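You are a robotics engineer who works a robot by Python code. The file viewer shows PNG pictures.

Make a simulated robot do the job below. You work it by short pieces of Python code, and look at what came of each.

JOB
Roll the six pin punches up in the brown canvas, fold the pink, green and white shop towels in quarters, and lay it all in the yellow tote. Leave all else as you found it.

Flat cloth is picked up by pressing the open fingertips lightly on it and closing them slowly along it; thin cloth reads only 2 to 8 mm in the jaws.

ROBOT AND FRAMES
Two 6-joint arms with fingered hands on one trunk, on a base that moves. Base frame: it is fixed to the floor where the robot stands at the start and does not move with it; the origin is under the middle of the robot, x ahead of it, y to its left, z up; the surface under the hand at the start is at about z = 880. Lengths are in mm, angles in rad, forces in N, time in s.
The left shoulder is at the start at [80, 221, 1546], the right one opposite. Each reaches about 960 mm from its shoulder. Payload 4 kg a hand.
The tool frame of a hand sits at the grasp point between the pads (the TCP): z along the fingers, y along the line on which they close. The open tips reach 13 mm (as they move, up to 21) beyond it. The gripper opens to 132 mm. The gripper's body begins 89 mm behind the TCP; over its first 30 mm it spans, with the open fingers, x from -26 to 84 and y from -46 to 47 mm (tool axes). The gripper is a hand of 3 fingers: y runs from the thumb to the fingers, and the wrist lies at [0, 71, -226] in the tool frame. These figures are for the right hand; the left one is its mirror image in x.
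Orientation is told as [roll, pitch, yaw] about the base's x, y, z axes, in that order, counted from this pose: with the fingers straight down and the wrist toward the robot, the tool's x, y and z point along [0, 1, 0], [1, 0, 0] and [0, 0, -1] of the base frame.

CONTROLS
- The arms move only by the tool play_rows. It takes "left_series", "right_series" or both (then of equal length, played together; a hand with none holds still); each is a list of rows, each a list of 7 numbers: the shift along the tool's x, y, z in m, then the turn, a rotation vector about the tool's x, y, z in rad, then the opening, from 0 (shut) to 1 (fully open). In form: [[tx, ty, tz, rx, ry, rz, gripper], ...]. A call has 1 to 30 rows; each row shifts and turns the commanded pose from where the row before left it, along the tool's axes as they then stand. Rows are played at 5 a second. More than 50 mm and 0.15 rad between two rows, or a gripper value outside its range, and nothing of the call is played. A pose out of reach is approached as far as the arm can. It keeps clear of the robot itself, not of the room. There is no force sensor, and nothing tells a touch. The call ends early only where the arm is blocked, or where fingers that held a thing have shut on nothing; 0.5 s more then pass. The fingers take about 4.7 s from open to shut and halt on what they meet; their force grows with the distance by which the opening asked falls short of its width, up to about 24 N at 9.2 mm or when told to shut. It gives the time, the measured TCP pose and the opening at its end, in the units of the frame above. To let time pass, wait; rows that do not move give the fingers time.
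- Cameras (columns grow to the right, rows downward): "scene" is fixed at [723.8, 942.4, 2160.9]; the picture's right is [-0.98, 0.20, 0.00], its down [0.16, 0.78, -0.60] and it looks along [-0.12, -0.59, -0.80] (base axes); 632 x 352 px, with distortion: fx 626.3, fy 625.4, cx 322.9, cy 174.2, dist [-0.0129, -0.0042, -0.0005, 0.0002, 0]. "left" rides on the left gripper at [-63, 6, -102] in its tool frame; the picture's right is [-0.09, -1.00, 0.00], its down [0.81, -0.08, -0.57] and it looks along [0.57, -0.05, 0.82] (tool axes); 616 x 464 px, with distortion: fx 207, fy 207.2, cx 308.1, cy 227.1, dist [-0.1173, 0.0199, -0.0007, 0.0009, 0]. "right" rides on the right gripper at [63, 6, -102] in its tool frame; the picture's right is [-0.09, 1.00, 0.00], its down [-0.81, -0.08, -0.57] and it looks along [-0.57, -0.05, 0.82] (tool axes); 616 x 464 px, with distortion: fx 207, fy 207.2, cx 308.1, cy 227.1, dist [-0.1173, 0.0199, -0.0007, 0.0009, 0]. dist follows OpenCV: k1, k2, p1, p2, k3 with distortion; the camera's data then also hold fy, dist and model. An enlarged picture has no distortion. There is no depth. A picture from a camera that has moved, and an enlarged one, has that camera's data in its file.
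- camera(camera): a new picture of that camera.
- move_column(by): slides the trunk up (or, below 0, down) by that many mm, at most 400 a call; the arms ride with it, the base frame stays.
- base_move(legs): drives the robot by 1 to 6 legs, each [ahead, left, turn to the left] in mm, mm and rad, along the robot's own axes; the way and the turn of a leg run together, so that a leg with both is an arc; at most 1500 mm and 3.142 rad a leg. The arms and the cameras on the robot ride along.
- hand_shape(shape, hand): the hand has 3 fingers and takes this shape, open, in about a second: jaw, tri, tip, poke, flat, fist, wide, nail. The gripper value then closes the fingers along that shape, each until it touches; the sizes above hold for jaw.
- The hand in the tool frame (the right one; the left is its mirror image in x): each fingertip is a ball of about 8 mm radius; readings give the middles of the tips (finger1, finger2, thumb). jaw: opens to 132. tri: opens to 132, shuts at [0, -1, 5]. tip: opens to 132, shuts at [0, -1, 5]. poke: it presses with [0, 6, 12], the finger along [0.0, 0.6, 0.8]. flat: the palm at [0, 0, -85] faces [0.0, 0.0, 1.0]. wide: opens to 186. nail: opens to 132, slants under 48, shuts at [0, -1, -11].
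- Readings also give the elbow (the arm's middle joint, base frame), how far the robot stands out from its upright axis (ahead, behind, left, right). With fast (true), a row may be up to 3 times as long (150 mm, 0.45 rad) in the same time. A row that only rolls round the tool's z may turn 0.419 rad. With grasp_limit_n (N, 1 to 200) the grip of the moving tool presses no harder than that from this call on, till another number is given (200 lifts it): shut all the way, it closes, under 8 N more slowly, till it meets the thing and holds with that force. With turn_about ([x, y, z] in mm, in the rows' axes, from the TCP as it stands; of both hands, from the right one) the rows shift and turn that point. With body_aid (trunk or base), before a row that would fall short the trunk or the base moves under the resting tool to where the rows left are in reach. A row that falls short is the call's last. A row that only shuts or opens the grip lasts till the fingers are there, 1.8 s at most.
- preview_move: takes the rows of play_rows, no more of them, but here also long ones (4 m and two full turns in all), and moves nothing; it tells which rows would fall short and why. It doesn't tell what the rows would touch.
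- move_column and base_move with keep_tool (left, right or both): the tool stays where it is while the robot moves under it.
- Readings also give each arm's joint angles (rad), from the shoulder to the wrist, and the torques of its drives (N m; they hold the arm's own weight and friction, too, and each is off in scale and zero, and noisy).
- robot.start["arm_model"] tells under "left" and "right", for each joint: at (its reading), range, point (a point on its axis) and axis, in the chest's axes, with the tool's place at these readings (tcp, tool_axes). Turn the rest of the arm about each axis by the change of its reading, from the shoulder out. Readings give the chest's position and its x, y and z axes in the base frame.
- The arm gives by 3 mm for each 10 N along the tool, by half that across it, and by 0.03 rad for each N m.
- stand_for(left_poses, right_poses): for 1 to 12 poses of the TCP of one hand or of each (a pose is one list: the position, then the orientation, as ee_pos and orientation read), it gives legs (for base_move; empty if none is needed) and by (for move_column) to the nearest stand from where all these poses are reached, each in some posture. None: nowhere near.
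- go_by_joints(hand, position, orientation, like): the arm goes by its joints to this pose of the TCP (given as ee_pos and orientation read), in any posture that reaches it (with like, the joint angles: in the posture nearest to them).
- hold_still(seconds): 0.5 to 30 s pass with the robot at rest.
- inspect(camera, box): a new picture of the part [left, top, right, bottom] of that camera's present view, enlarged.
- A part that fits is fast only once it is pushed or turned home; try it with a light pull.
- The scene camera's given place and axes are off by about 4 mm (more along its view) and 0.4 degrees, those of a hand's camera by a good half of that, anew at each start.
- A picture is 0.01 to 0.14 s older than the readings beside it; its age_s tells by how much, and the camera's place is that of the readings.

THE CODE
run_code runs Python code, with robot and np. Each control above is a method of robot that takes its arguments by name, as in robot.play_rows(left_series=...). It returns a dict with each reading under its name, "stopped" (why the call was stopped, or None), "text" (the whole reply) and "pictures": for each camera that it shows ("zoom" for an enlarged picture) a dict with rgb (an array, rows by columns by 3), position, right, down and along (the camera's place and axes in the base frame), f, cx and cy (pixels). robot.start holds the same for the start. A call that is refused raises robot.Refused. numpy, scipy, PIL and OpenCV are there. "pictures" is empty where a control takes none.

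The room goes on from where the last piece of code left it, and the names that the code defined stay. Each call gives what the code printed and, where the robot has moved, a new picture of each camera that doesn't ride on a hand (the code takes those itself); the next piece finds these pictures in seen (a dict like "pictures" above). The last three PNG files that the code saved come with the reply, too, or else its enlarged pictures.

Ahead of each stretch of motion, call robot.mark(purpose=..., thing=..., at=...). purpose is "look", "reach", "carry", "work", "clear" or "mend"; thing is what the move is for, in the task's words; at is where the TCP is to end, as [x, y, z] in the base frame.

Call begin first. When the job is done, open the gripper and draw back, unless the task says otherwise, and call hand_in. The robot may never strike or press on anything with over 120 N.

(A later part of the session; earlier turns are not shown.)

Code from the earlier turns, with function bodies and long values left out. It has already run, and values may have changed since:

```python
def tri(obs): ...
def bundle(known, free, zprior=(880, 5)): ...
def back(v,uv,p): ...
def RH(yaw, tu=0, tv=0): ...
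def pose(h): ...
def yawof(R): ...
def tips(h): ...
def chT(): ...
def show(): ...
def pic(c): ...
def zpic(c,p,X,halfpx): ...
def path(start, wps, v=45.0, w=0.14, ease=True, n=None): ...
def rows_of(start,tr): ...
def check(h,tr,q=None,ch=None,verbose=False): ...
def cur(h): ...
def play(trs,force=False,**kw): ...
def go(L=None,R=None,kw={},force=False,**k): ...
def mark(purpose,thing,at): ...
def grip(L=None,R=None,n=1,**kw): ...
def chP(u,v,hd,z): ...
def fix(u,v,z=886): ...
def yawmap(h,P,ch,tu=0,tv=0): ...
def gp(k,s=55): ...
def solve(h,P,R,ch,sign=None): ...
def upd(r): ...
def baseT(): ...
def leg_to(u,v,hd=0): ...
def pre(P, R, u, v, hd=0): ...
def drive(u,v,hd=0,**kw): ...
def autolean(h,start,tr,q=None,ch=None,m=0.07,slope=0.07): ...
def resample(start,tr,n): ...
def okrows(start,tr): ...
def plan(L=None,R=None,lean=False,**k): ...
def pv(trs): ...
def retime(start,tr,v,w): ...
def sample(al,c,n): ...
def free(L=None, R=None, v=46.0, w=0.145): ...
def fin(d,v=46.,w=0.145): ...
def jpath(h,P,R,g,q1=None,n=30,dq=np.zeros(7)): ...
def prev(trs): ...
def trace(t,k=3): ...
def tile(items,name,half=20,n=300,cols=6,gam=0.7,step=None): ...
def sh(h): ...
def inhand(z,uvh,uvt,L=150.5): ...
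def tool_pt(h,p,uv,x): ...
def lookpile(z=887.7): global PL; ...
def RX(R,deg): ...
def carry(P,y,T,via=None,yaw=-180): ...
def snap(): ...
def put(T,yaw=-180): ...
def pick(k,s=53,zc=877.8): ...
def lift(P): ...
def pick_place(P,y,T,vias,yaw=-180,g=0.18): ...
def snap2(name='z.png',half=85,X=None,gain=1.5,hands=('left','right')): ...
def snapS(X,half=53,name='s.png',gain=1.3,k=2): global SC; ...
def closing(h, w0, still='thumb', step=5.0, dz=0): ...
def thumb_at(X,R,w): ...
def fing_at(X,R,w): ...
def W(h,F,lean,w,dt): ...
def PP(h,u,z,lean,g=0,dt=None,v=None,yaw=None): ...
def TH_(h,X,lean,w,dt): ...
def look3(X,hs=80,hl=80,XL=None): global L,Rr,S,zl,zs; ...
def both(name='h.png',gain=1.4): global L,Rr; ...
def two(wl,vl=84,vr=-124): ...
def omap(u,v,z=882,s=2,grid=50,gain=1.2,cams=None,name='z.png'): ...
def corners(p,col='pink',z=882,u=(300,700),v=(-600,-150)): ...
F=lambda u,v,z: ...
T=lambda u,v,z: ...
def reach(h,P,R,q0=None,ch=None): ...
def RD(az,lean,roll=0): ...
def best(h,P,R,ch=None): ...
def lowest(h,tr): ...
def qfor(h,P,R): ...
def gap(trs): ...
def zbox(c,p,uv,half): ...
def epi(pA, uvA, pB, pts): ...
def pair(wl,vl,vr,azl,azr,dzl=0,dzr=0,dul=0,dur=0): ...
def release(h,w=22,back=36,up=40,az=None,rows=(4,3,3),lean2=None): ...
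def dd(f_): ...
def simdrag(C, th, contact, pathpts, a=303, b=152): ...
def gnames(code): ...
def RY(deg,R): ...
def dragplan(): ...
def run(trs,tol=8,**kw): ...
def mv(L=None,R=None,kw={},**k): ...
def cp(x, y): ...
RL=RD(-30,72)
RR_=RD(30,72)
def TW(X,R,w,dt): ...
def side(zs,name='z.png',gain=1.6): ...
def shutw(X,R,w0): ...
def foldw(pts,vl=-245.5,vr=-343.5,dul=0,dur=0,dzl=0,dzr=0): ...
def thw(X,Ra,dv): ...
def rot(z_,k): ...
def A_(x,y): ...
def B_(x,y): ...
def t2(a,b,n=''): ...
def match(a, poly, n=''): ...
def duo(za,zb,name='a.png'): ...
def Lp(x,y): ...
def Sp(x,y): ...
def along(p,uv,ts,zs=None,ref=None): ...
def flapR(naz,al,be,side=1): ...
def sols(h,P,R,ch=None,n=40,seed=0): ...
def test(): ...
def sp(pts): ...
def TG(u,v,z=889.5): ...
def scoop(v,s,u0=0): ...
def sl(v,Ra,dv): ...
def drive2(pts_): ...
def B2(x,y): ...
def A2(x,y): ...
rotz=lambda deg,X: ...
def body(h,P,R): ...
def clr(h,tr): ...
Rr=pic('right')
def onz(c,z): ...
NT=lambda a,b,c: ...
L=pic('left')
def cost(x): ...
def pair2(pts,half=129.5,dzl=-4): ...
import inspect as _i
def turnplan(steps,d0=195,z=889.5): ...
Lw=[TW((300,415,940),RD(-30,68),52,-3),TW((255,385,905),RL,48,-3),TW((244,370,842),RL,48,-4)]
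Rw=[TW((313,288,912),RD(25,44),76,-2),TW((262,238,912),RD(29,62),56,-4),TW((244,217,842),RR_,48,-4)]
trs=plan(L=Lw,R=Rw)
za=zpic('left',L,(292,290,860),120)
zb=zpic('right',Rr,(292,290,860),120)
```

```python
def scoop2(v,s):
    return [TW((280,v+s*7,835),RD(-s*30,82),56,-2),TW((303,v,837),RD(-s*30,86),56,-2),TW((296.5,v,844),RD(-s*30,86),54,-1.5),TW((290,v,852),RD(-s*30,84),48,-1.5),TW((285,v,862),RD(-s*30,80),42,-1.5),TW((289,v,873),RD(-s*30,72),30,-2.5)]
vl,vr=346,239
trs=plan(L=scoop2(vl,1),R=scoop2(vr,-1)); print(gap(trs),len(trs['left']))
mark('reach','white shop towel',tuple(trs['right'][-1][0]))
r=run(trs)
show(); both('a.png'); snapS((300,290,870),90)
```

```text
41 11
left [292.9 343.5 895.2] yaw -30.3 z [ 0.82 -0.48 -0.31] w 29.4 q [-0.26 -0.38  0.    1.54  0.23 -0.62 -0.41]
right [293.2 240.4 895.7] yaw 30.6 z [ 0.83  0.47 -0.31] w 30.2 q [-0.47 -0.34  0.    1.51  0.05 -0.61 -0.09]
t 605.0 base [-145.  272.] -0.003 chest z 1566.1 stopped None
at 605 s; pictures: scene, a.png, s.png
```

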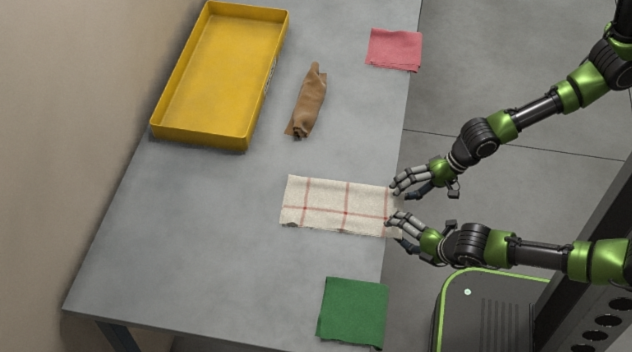

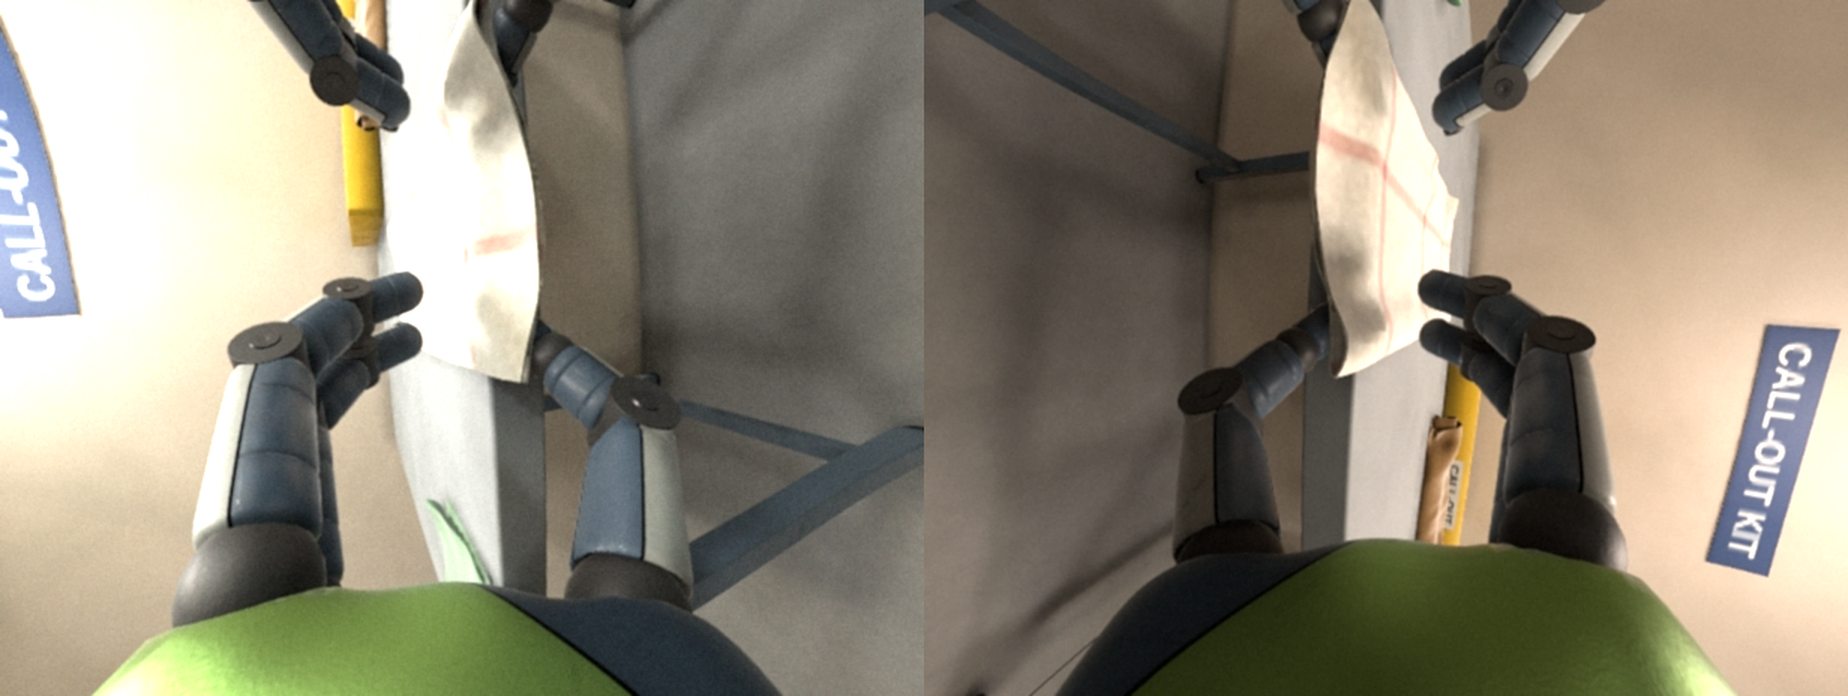

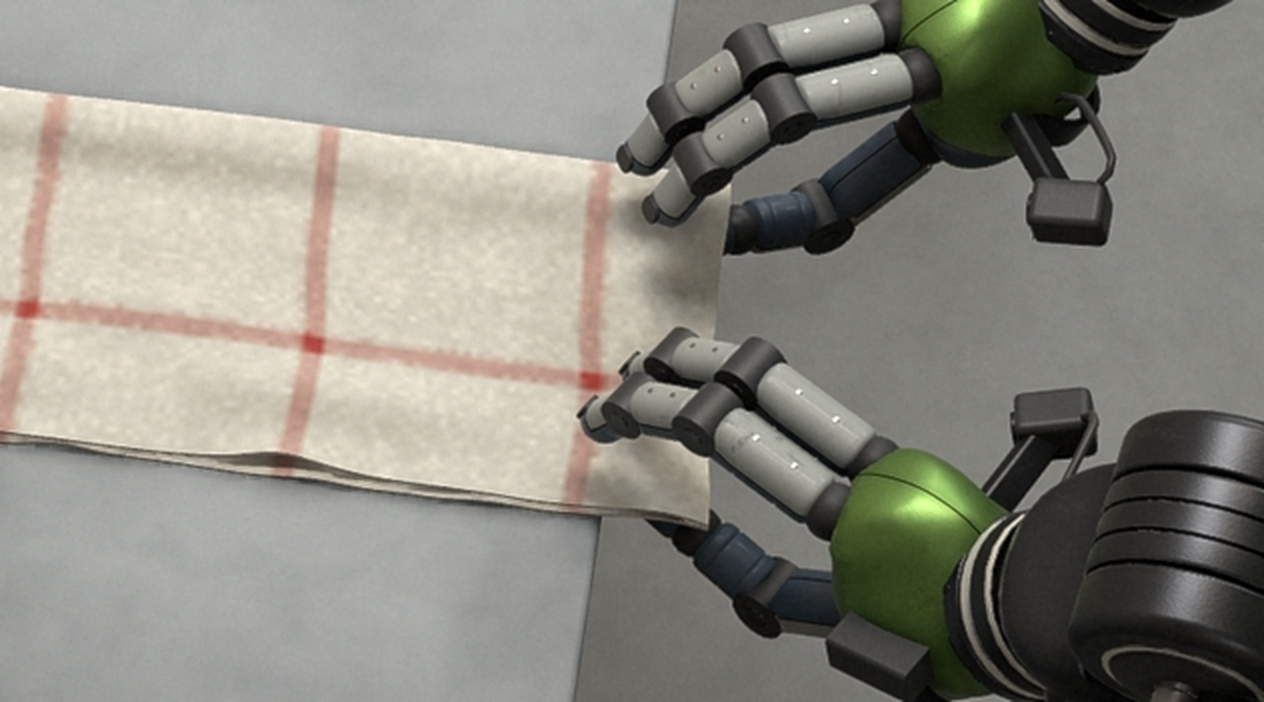

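```python
mark('reach','white shop towel',(289,239,888))
r=mv(L=shutw((289,vl,877),RL,30),R=shutw((289,vr,877),RR_,30))
show()
Pl=pose('left')[0]; Pr=pose('right')[0]
VL,VR=Pl[1]+0.5,Pr[1]-0.5
mark('work','white shop towel',(224,VR,1012))
r=mv(**foldw([(278,905,4,0,-2),(250,960,16,0,-3),(224,1012,26,0,-3)],vl=VL,vr=VR))
show(); both('a.png'); snapS((330,290,900),170)
```

```text
left [289.4 345.6 887.5] yaw -30.4 z [ 0.82 -0.48 -0.3 ] w 0.0 q [-0.26 -0.38  0.    1.51  0.25 -0.6  -0.44]
right [289.4 238.2 888.4] yaw 30.7 z [ 0.83  0.47 -0.3 ] w 0.0 q [-0.47 -0.34  0.    1.49  0.05 -0.58 -0.09]
t 607.1 base [-145.  272.] -0.003 chest z 1566.1 stopped None
left [ 224.5  345.8 1010.6] yaw -13.4 z [ 0.6  -0.48 -0.64] w 0.0 q [-0.25 -0.49  0.    2.14  0.25 -1.55 -0.2 ]
right [ 224.9  237.  1010.9] yaw 12.8 z [ 0.61  0.47 -0.64] w 0.0 q [-0.44 -0.45  0.    2.11  0.22 -1.51 -0.02]
t 609.5 base [-145.  272.] -0.003 chest z 1566.1 stopped None
at 610 s; pictures: scene, a.png, s.png
```

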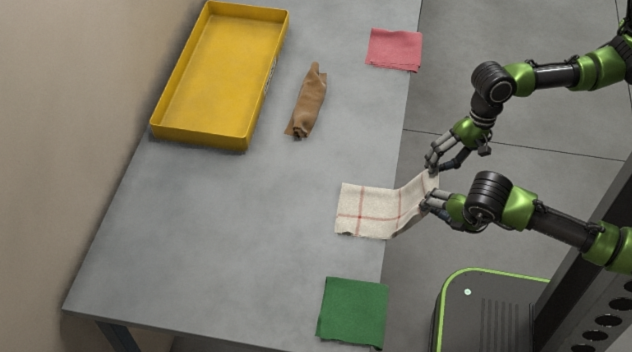

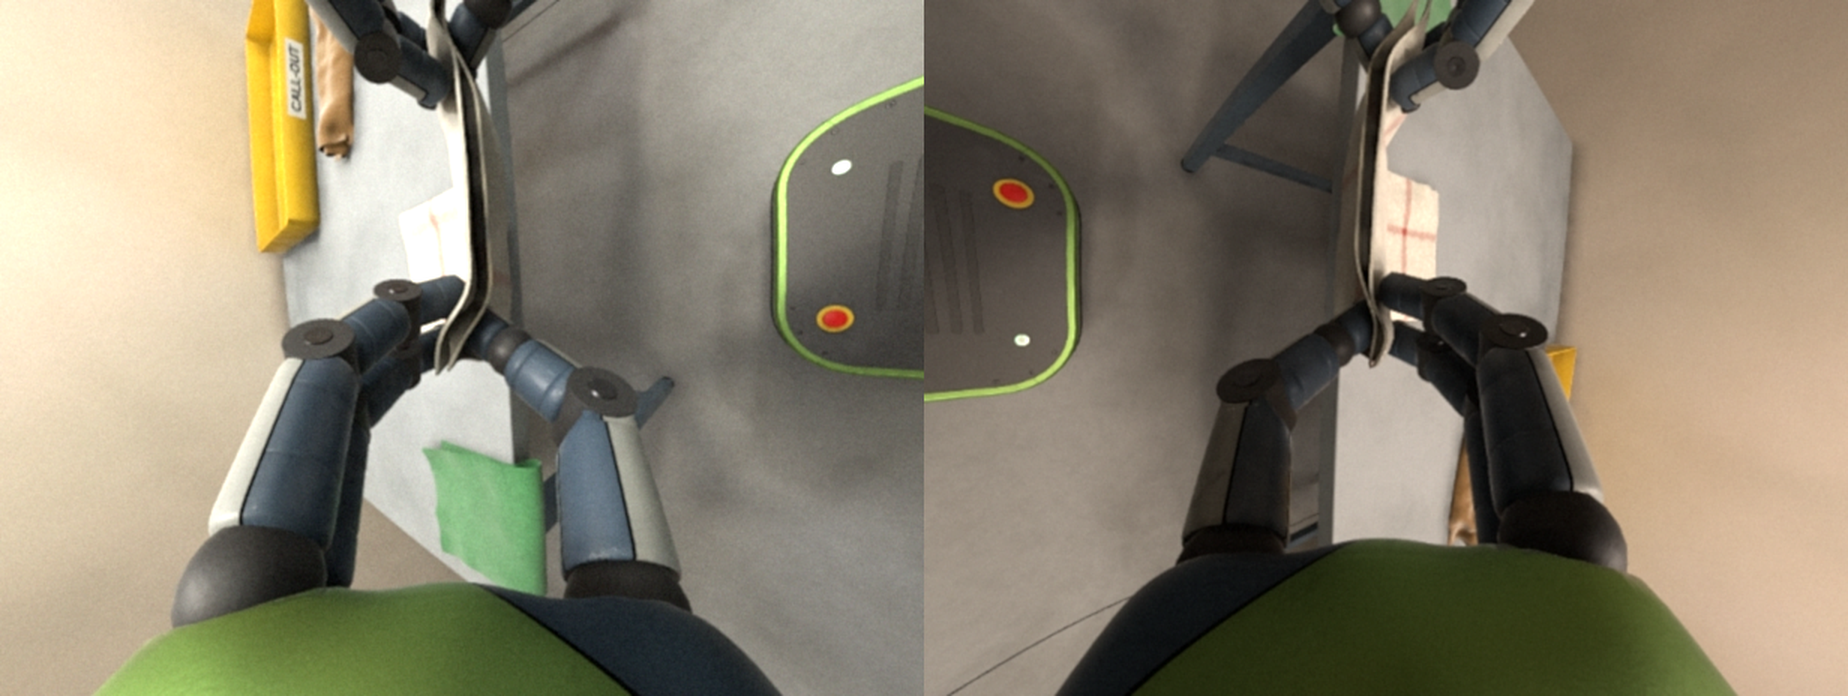

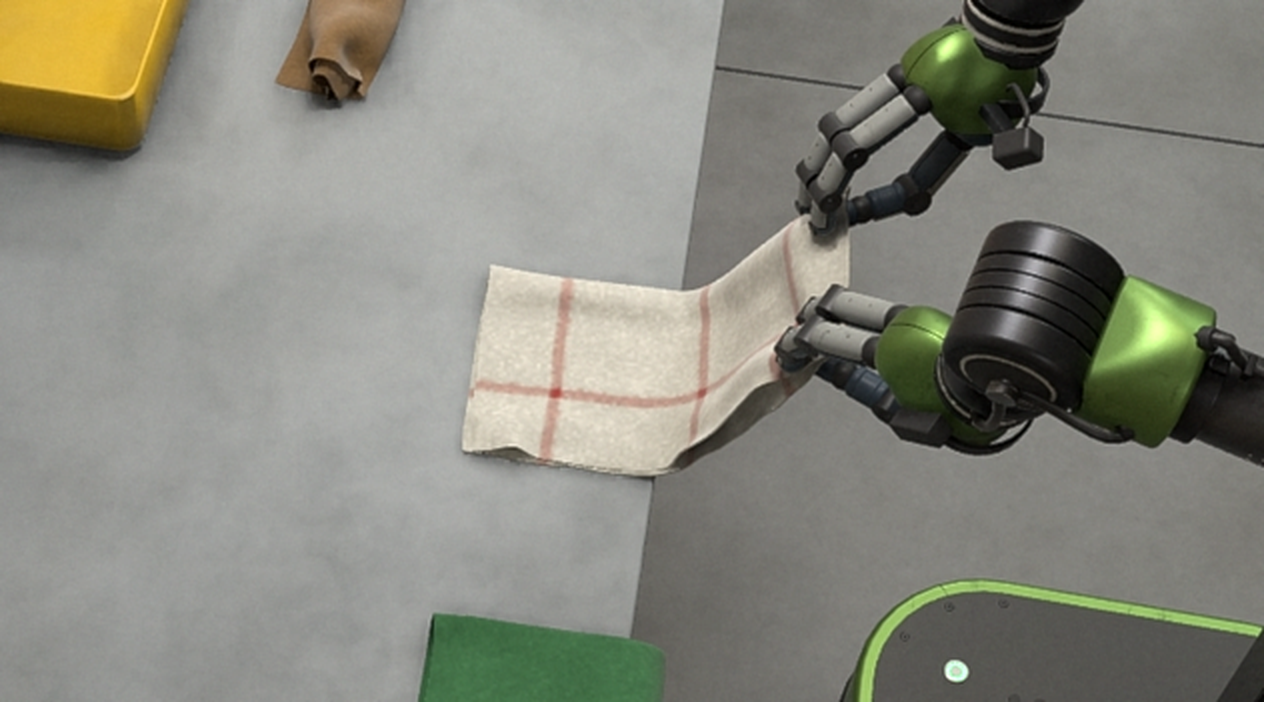

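```python
S=pic('scene'); omap((220,540),(160,440),cams=[S,L,Rr],s=2)
```

```text
at 610 s; pictures: _o.png, z.png
```

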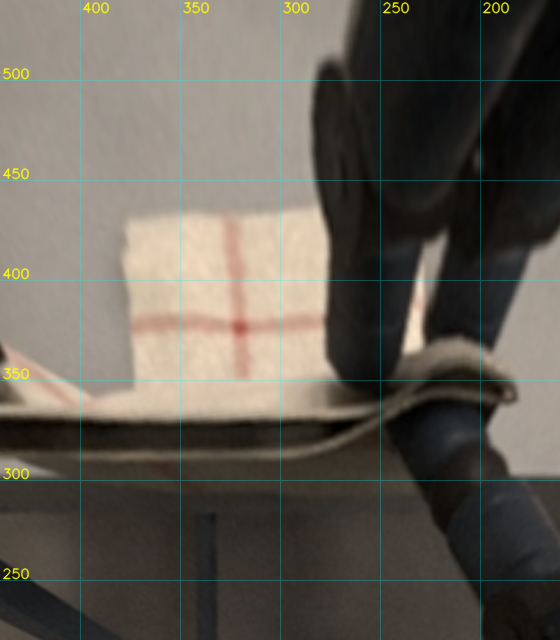

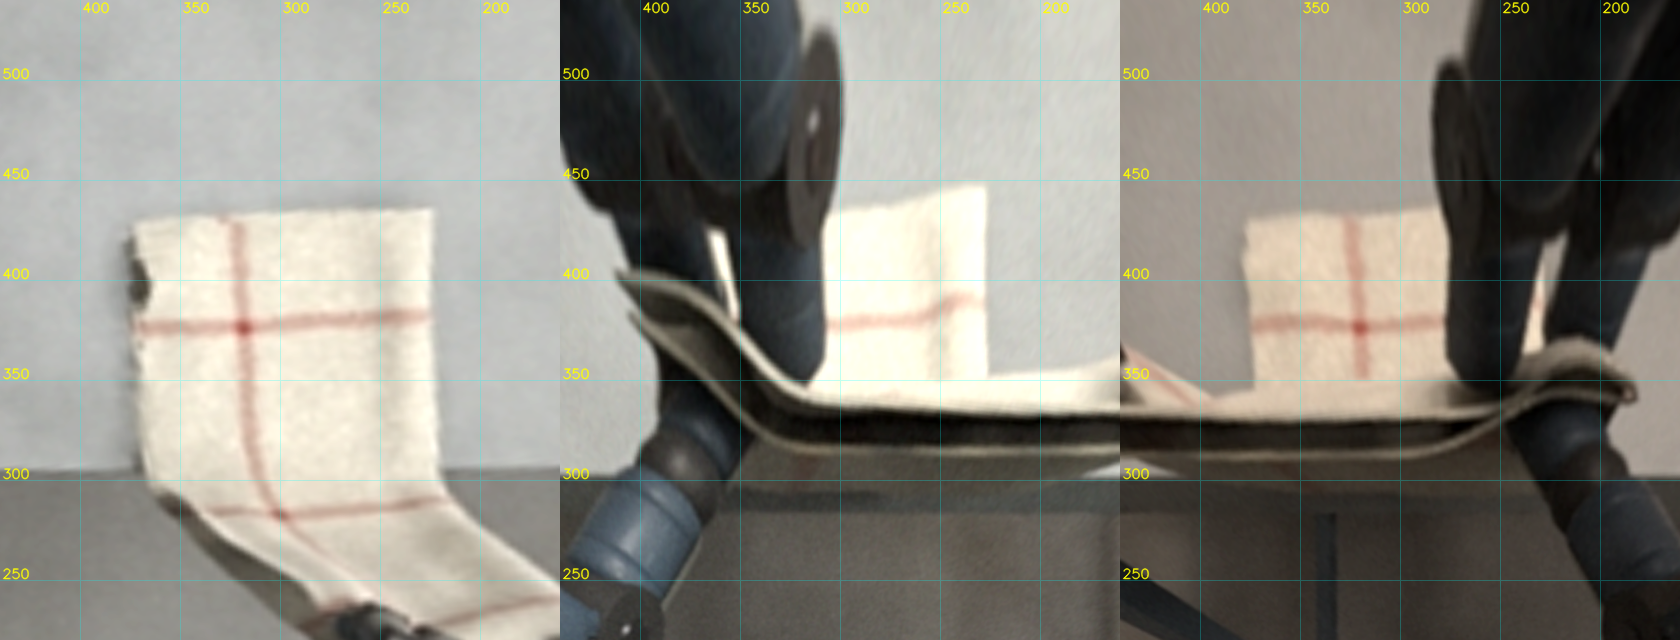

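```python
def fw(pts):
    return dict(L=[((u,VL+dv,z),RY(th,RL),0,dt) for u,z,th,dv,dur,dt in pts],R=[((u+dur,VR+dv,z),RY(th,RR_),0,dt) for u,z,th,dv,dur,dt in pts])
mark('work','white shop towel',(365,VR+8,951))
r=mv(**fw([(262,1018,28,2,1,-2),(301,1004,32,4,3,-2),(335,980,40,6,4,-2),(360,951,48,8,5,-2)]))
show(); both('a.png'); snapS((360,300,900),130)
```

```text
left [361.4 353.8 949.2] yaw -9.8 z [ 0.32 -0.48 -0.82] w 0.0 q [-0.1   0.09  0.    1.51  0.32 -1.89 -0.25]
right [367.  245.3 950. ] yaw 9.6 z [ 0.32  0.48 -0.82] w 0.0 q [-0.23  0.13  0.    1.46  0.36 -1.84 -0.13]
t 611.7 base [-145.  272.] -0.003 chest z 1566.1 stopped None
at 612 s; pictures: scene, a.png, s.png
```

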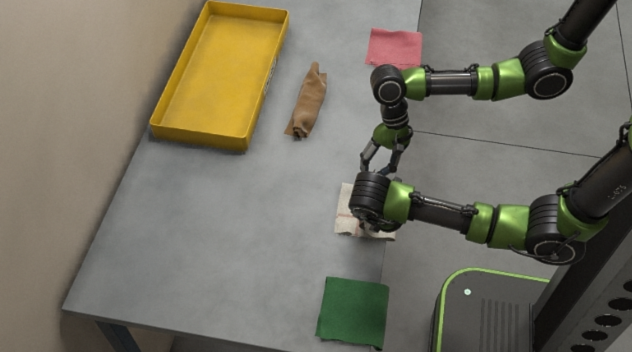

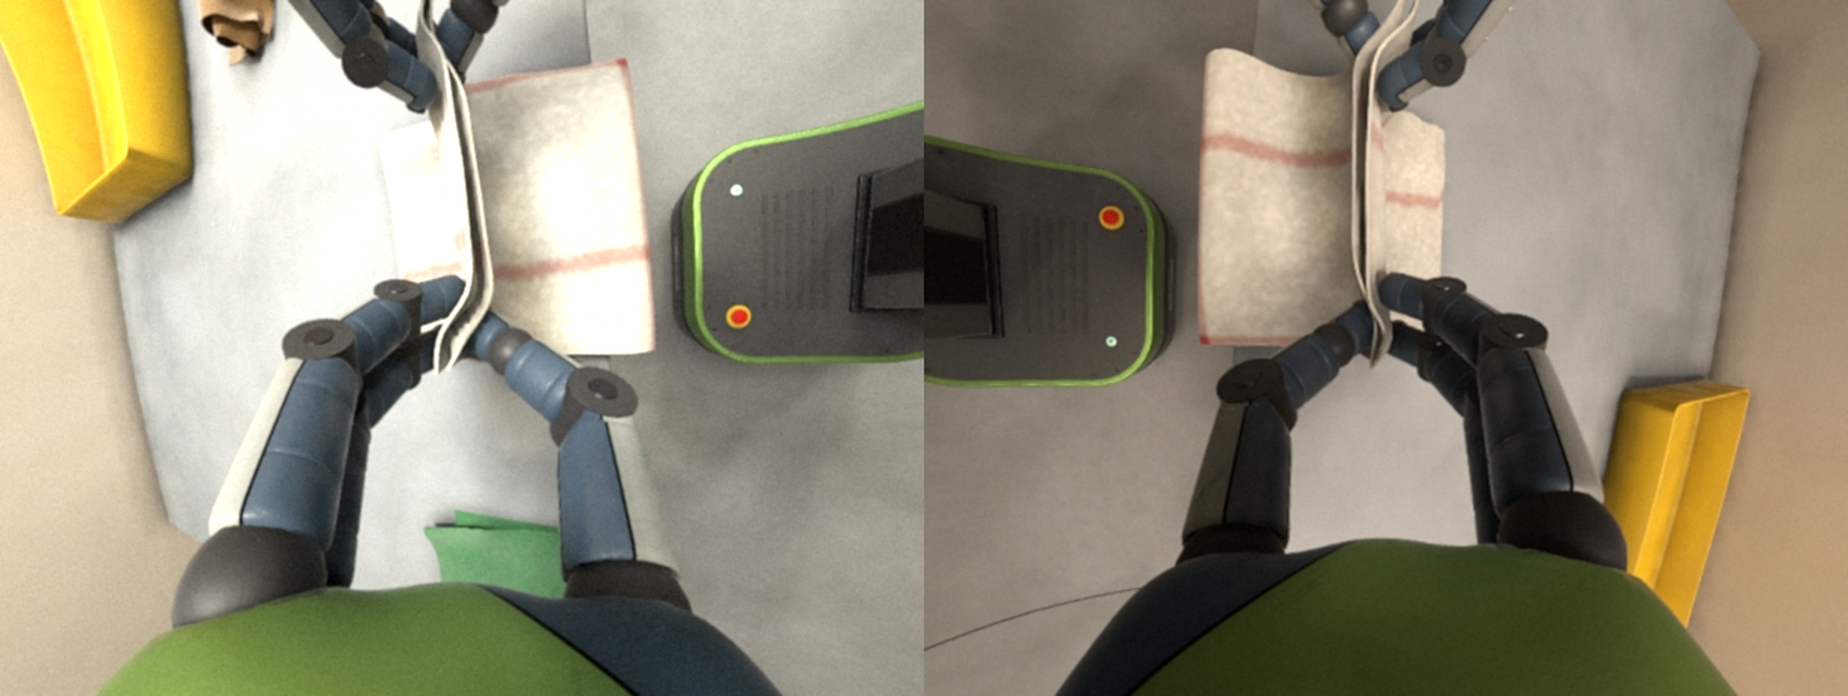

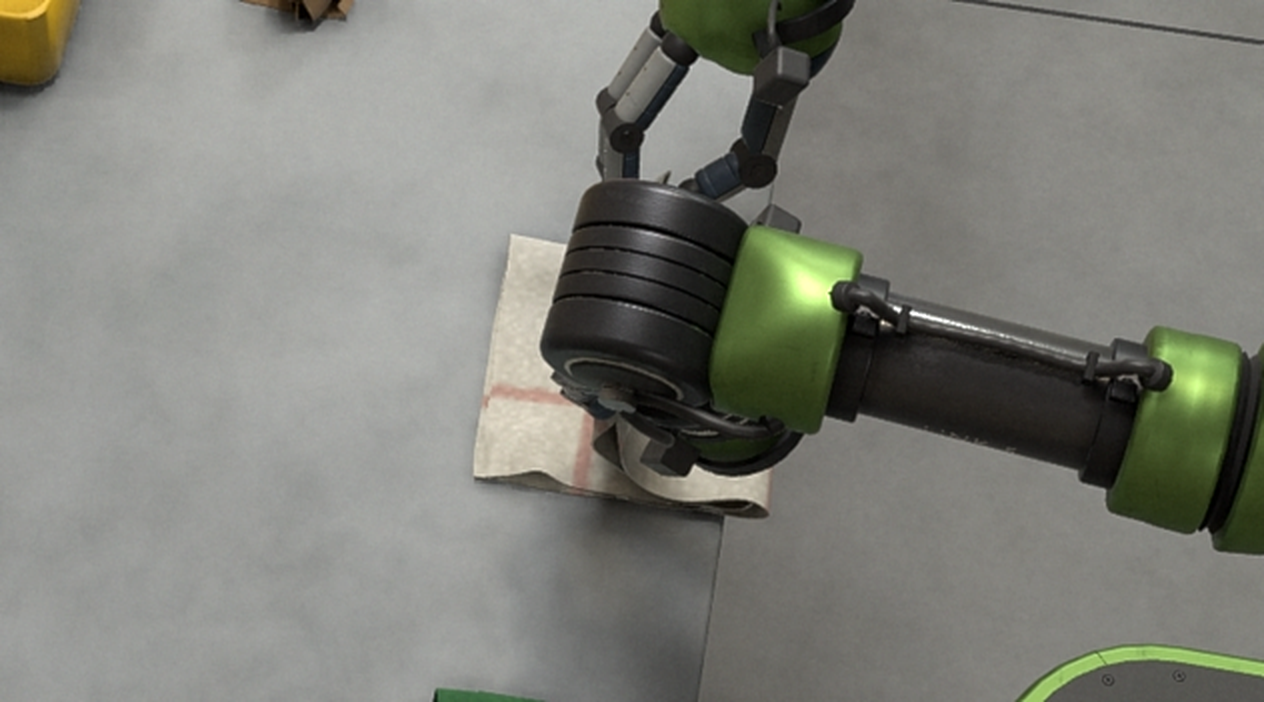

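```python
print('fold L',tri([cp(652,350),cp(1208,52)]))
print('fold R',tri([cp(627,60),cp(1201,343)]))
print('fold stripe',tri([cp(647,251),cp(1203,143)]))
print('hem L',tri([cp(440,372),cp(1415,0)]))
S=pic('scene'); omap((220,540),(160,440),cams=[S,L,Rr],s=2,z=884)
```

```text
fold L (array([284.40995797, 374.5762732 , 889.35845713]), [np.float64(0.22657049934880688), np.float64(0.2265704993488298)])
fold R (array([286.89229015, 225.01513031, 876.96183378]), [np.float64(0.4779047803658353), np.float64(0.47790478036579864)])
fold stripe (array([286.25650124, 326.85147571, 891.18461033]), [np.float64(0.013921956559770004), np.float64(0.013921956559805486)])
hem L (array([362.972283  , 369.43417322, 962.40342851]), [np.float64(0.07036398078614704), np.float64(0.07036398078625994)])
at 612 s; pictures: _o.png, z.png
```

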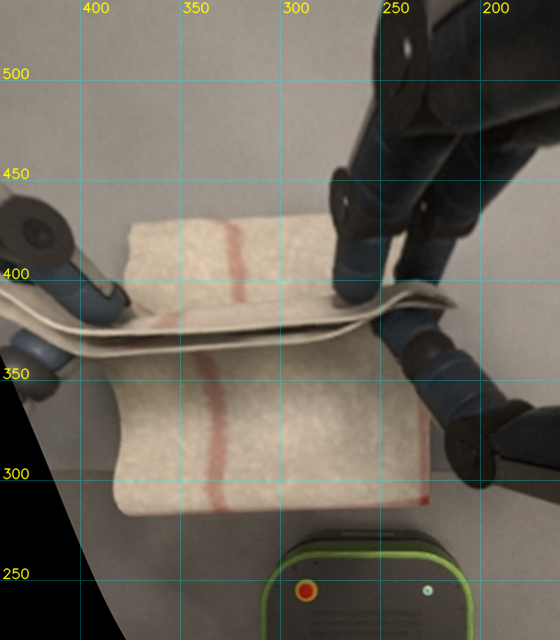

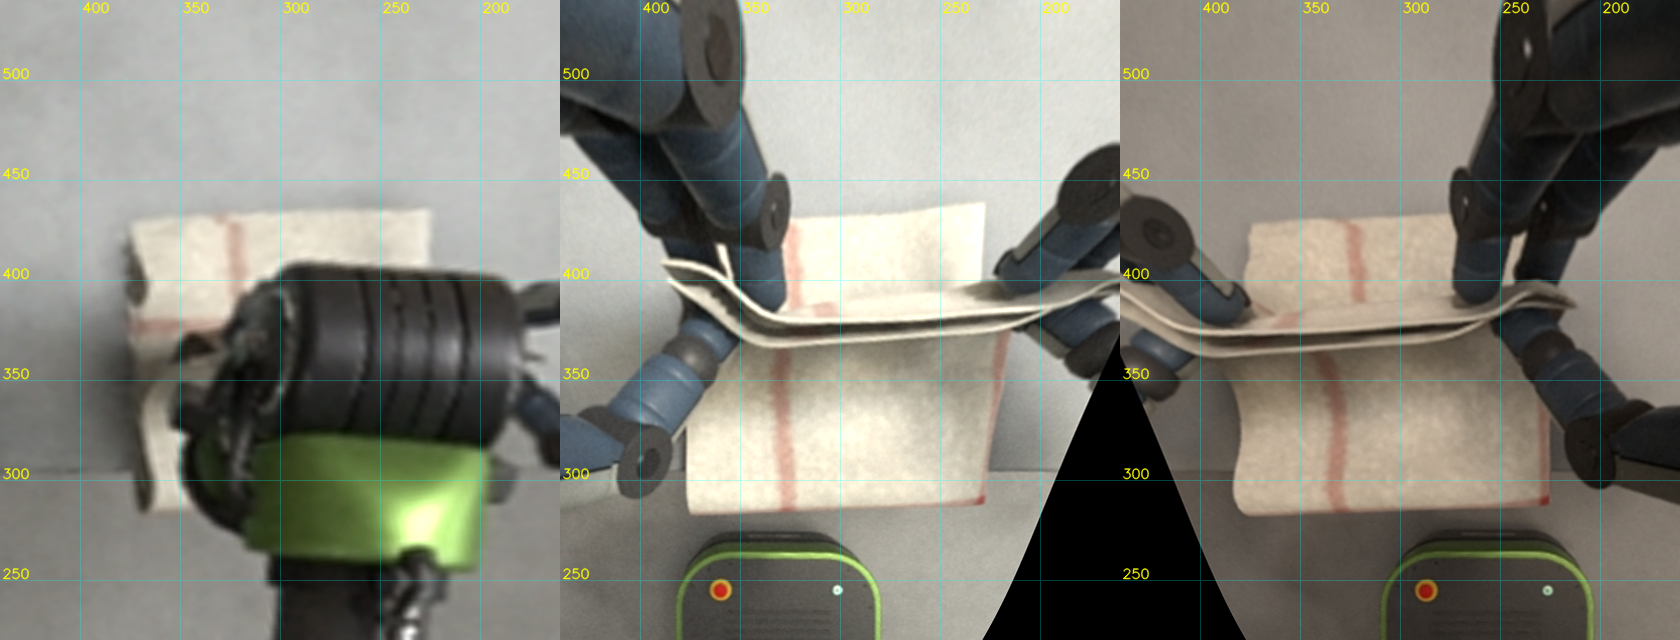

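```python
mark('work','white shop towel',(388,VR+9,910))
r=mv(**fw([(374,929,55,9,6,-2),(383,910,62,9,6,-2)]))
show(); both('a.png'); snapS((360,300,900),130)
print(tips('left'),tips('right'))
```

```text
left [383.7 355.  908.1] yaw -9.0 z [ 0.12 -0.48 -0.87] w 0.0 q [-0.08  0.33  0.    1.04  0.34 -1.92 -0.26]
right [389.7 246.1 909.5] yaw 9.0 z [ 0.12  0.47 -0.87] w 0.0 q [-0.2   0.38  0.    0.97  0.39 -1.86 -0.16]
t 613.4 base [-145.  272.] -0.003 chest z 1566.1 stopped None
[[386.55596157 341.53349042 910.32422091]
 [392.4935777  361.77862375 899.28341971]
 [378.51160781 353.83864247 903.93113045]] [[393.97391425 260.82152892 910.2697323 ]
 [396.78447257 239.10373001 900.00922682]
 [382.48615273 246.60833225 903.50908324]]
at 614 s; pictures: scene, a.png, s.png
```

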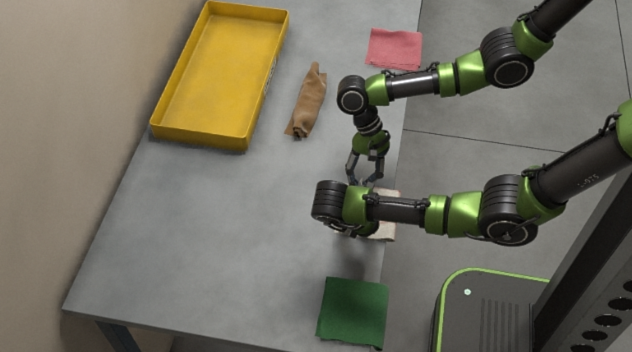

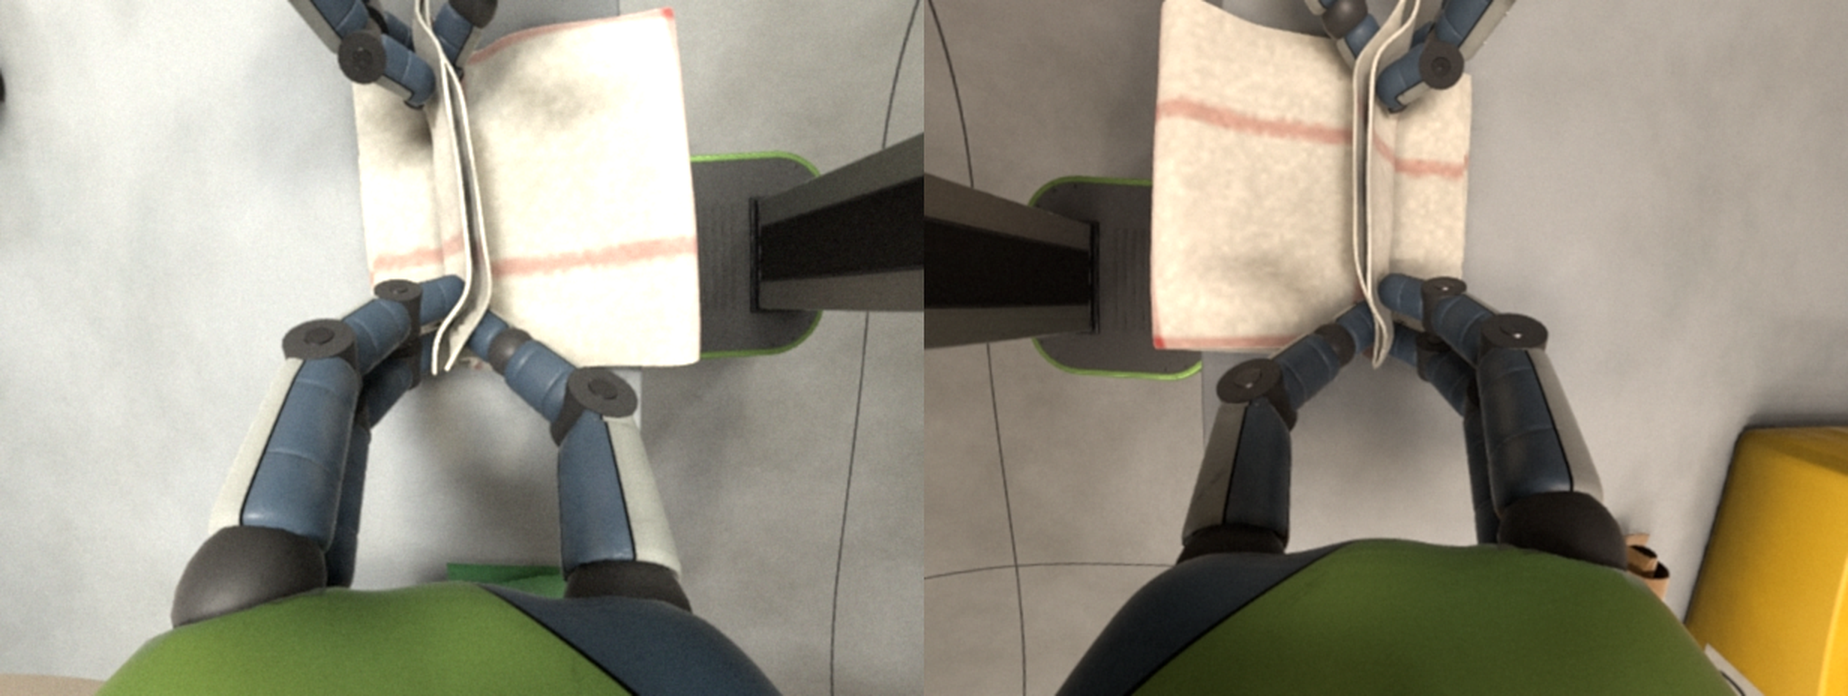

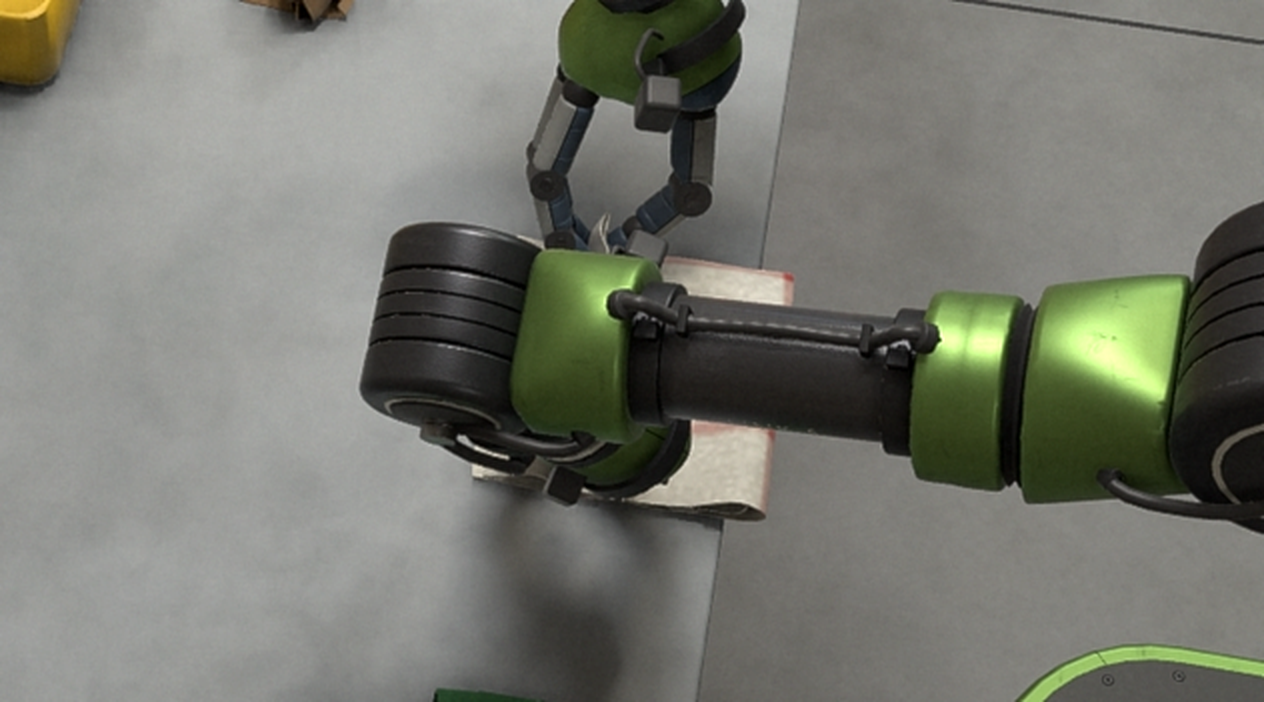

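```python
Xl=tips('left')[2]; Xr=tips('right')[2]
def opn(X,Ra): return [TW(X+[4,0,1],RY(56,Ra),26,-4),TW(X+[13,0,3],RY(46,Ra),46,-3)]
mark('clear','white shop towel',tuple(opn(Xr,RR_)[-1][0]))
r=mv(L=opn(Xl,RL),R=opn(Xr,RR_))
show(); both('a.png'); S=pic('scene'); omap((220,540),(160,440),cams=[S,L,Rr],s=2,z=886)
```

```text
left [418.8 351.3 922.5] yaw -10.1 z [ 0.35 -0.47 -0.81] w 46.1 q [-0.09  0.24  0.    1.23  0.3  -1.74 -0.3 ]
right [423.5 248.9 924.2] yaw 9.9 z [ 0.35  0.48 -0.81] w 46.2 q [-0.22  0.29  0.    1.17  0.33 -1.69 -0.2 ]
t 615.6 base [-145.  272.] -0.003 chest z 1566.1 stopped None
at 616 s; pictures: scene, a.png, _o.png, z.png
```

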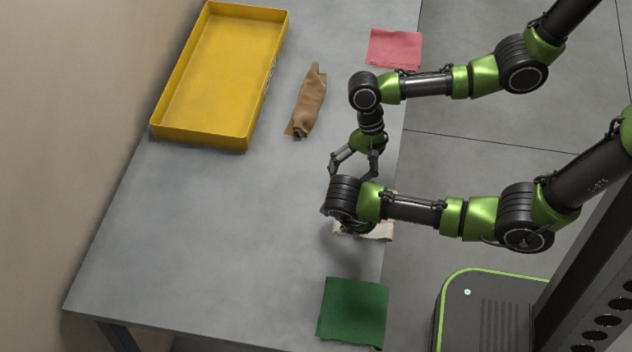

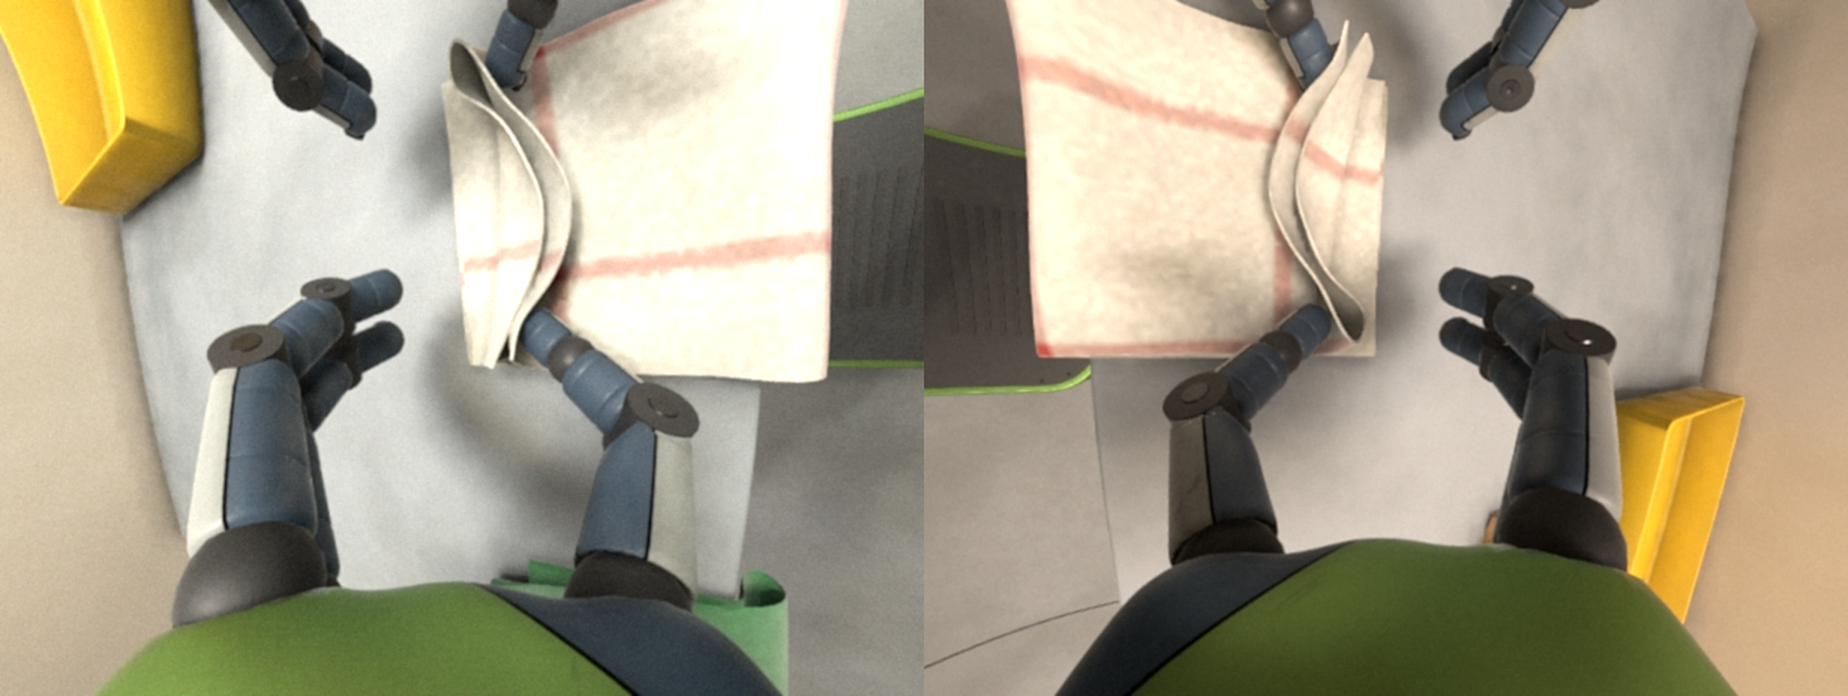

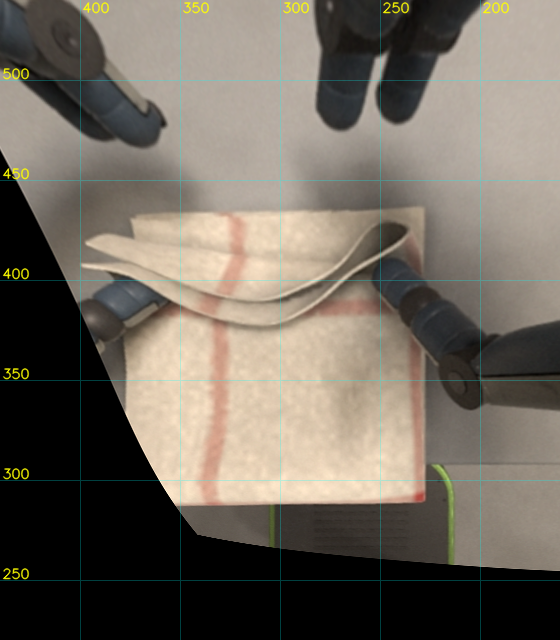

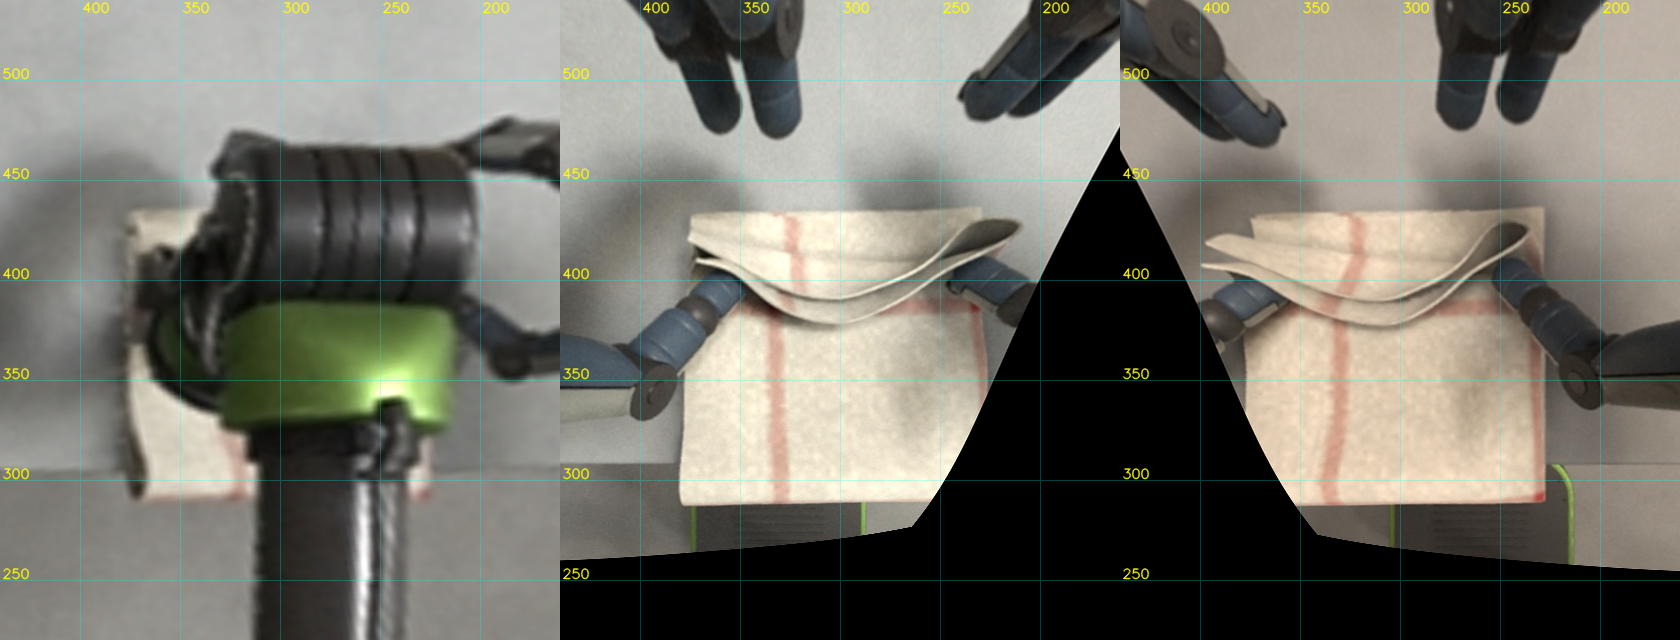

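```python
Xl=tips('left')[2]; Xr=tips('right')[2]; print(Xl,Xr)
Lw=[TW((406,349,903),RY(42,RL),50,-2),TW((422,348,900),RY(40,RL),50,-2)]
Rw=[TW((409,252,903),RY(42,RR_),50,-2),TW((425,253,900),RY(40,RR_),50,-2)]
trs=plan(L=Lw,R=Rw); print(gap(trs))
mark('work','white shop towel',tuple(Rw[-1][0]))
r=run(trs)
show(); both('a.png'); S=pic('scene'); omap((220,540),(160,440),cams=[S,L,Rr],s=2,z=886)
```

```text
[391.70254642 354.87147    904.10013781] [396.97428395 245.38707443 906.13079668]
26
left [449.3 344.7 919.6] yaw -10.9 z [ 0.43 -0.48 -0.77] w 49.9 q [-0.1   0.27  0.    1.17  0.29 -1.61 -0.34]
right [452.4 255.1 920.9] yaw 10.6 z [ 0.43  0.48 -0.77] w 49.8 q [-0.23  0.31  0.    1.11  0.31 -1.56 -0.23]
t 617.0 base [-145.  272.] -0.003 chest z 1566.1 stopped None
at 617 s; pictures: scene, a.png, _o.png, z.png
```

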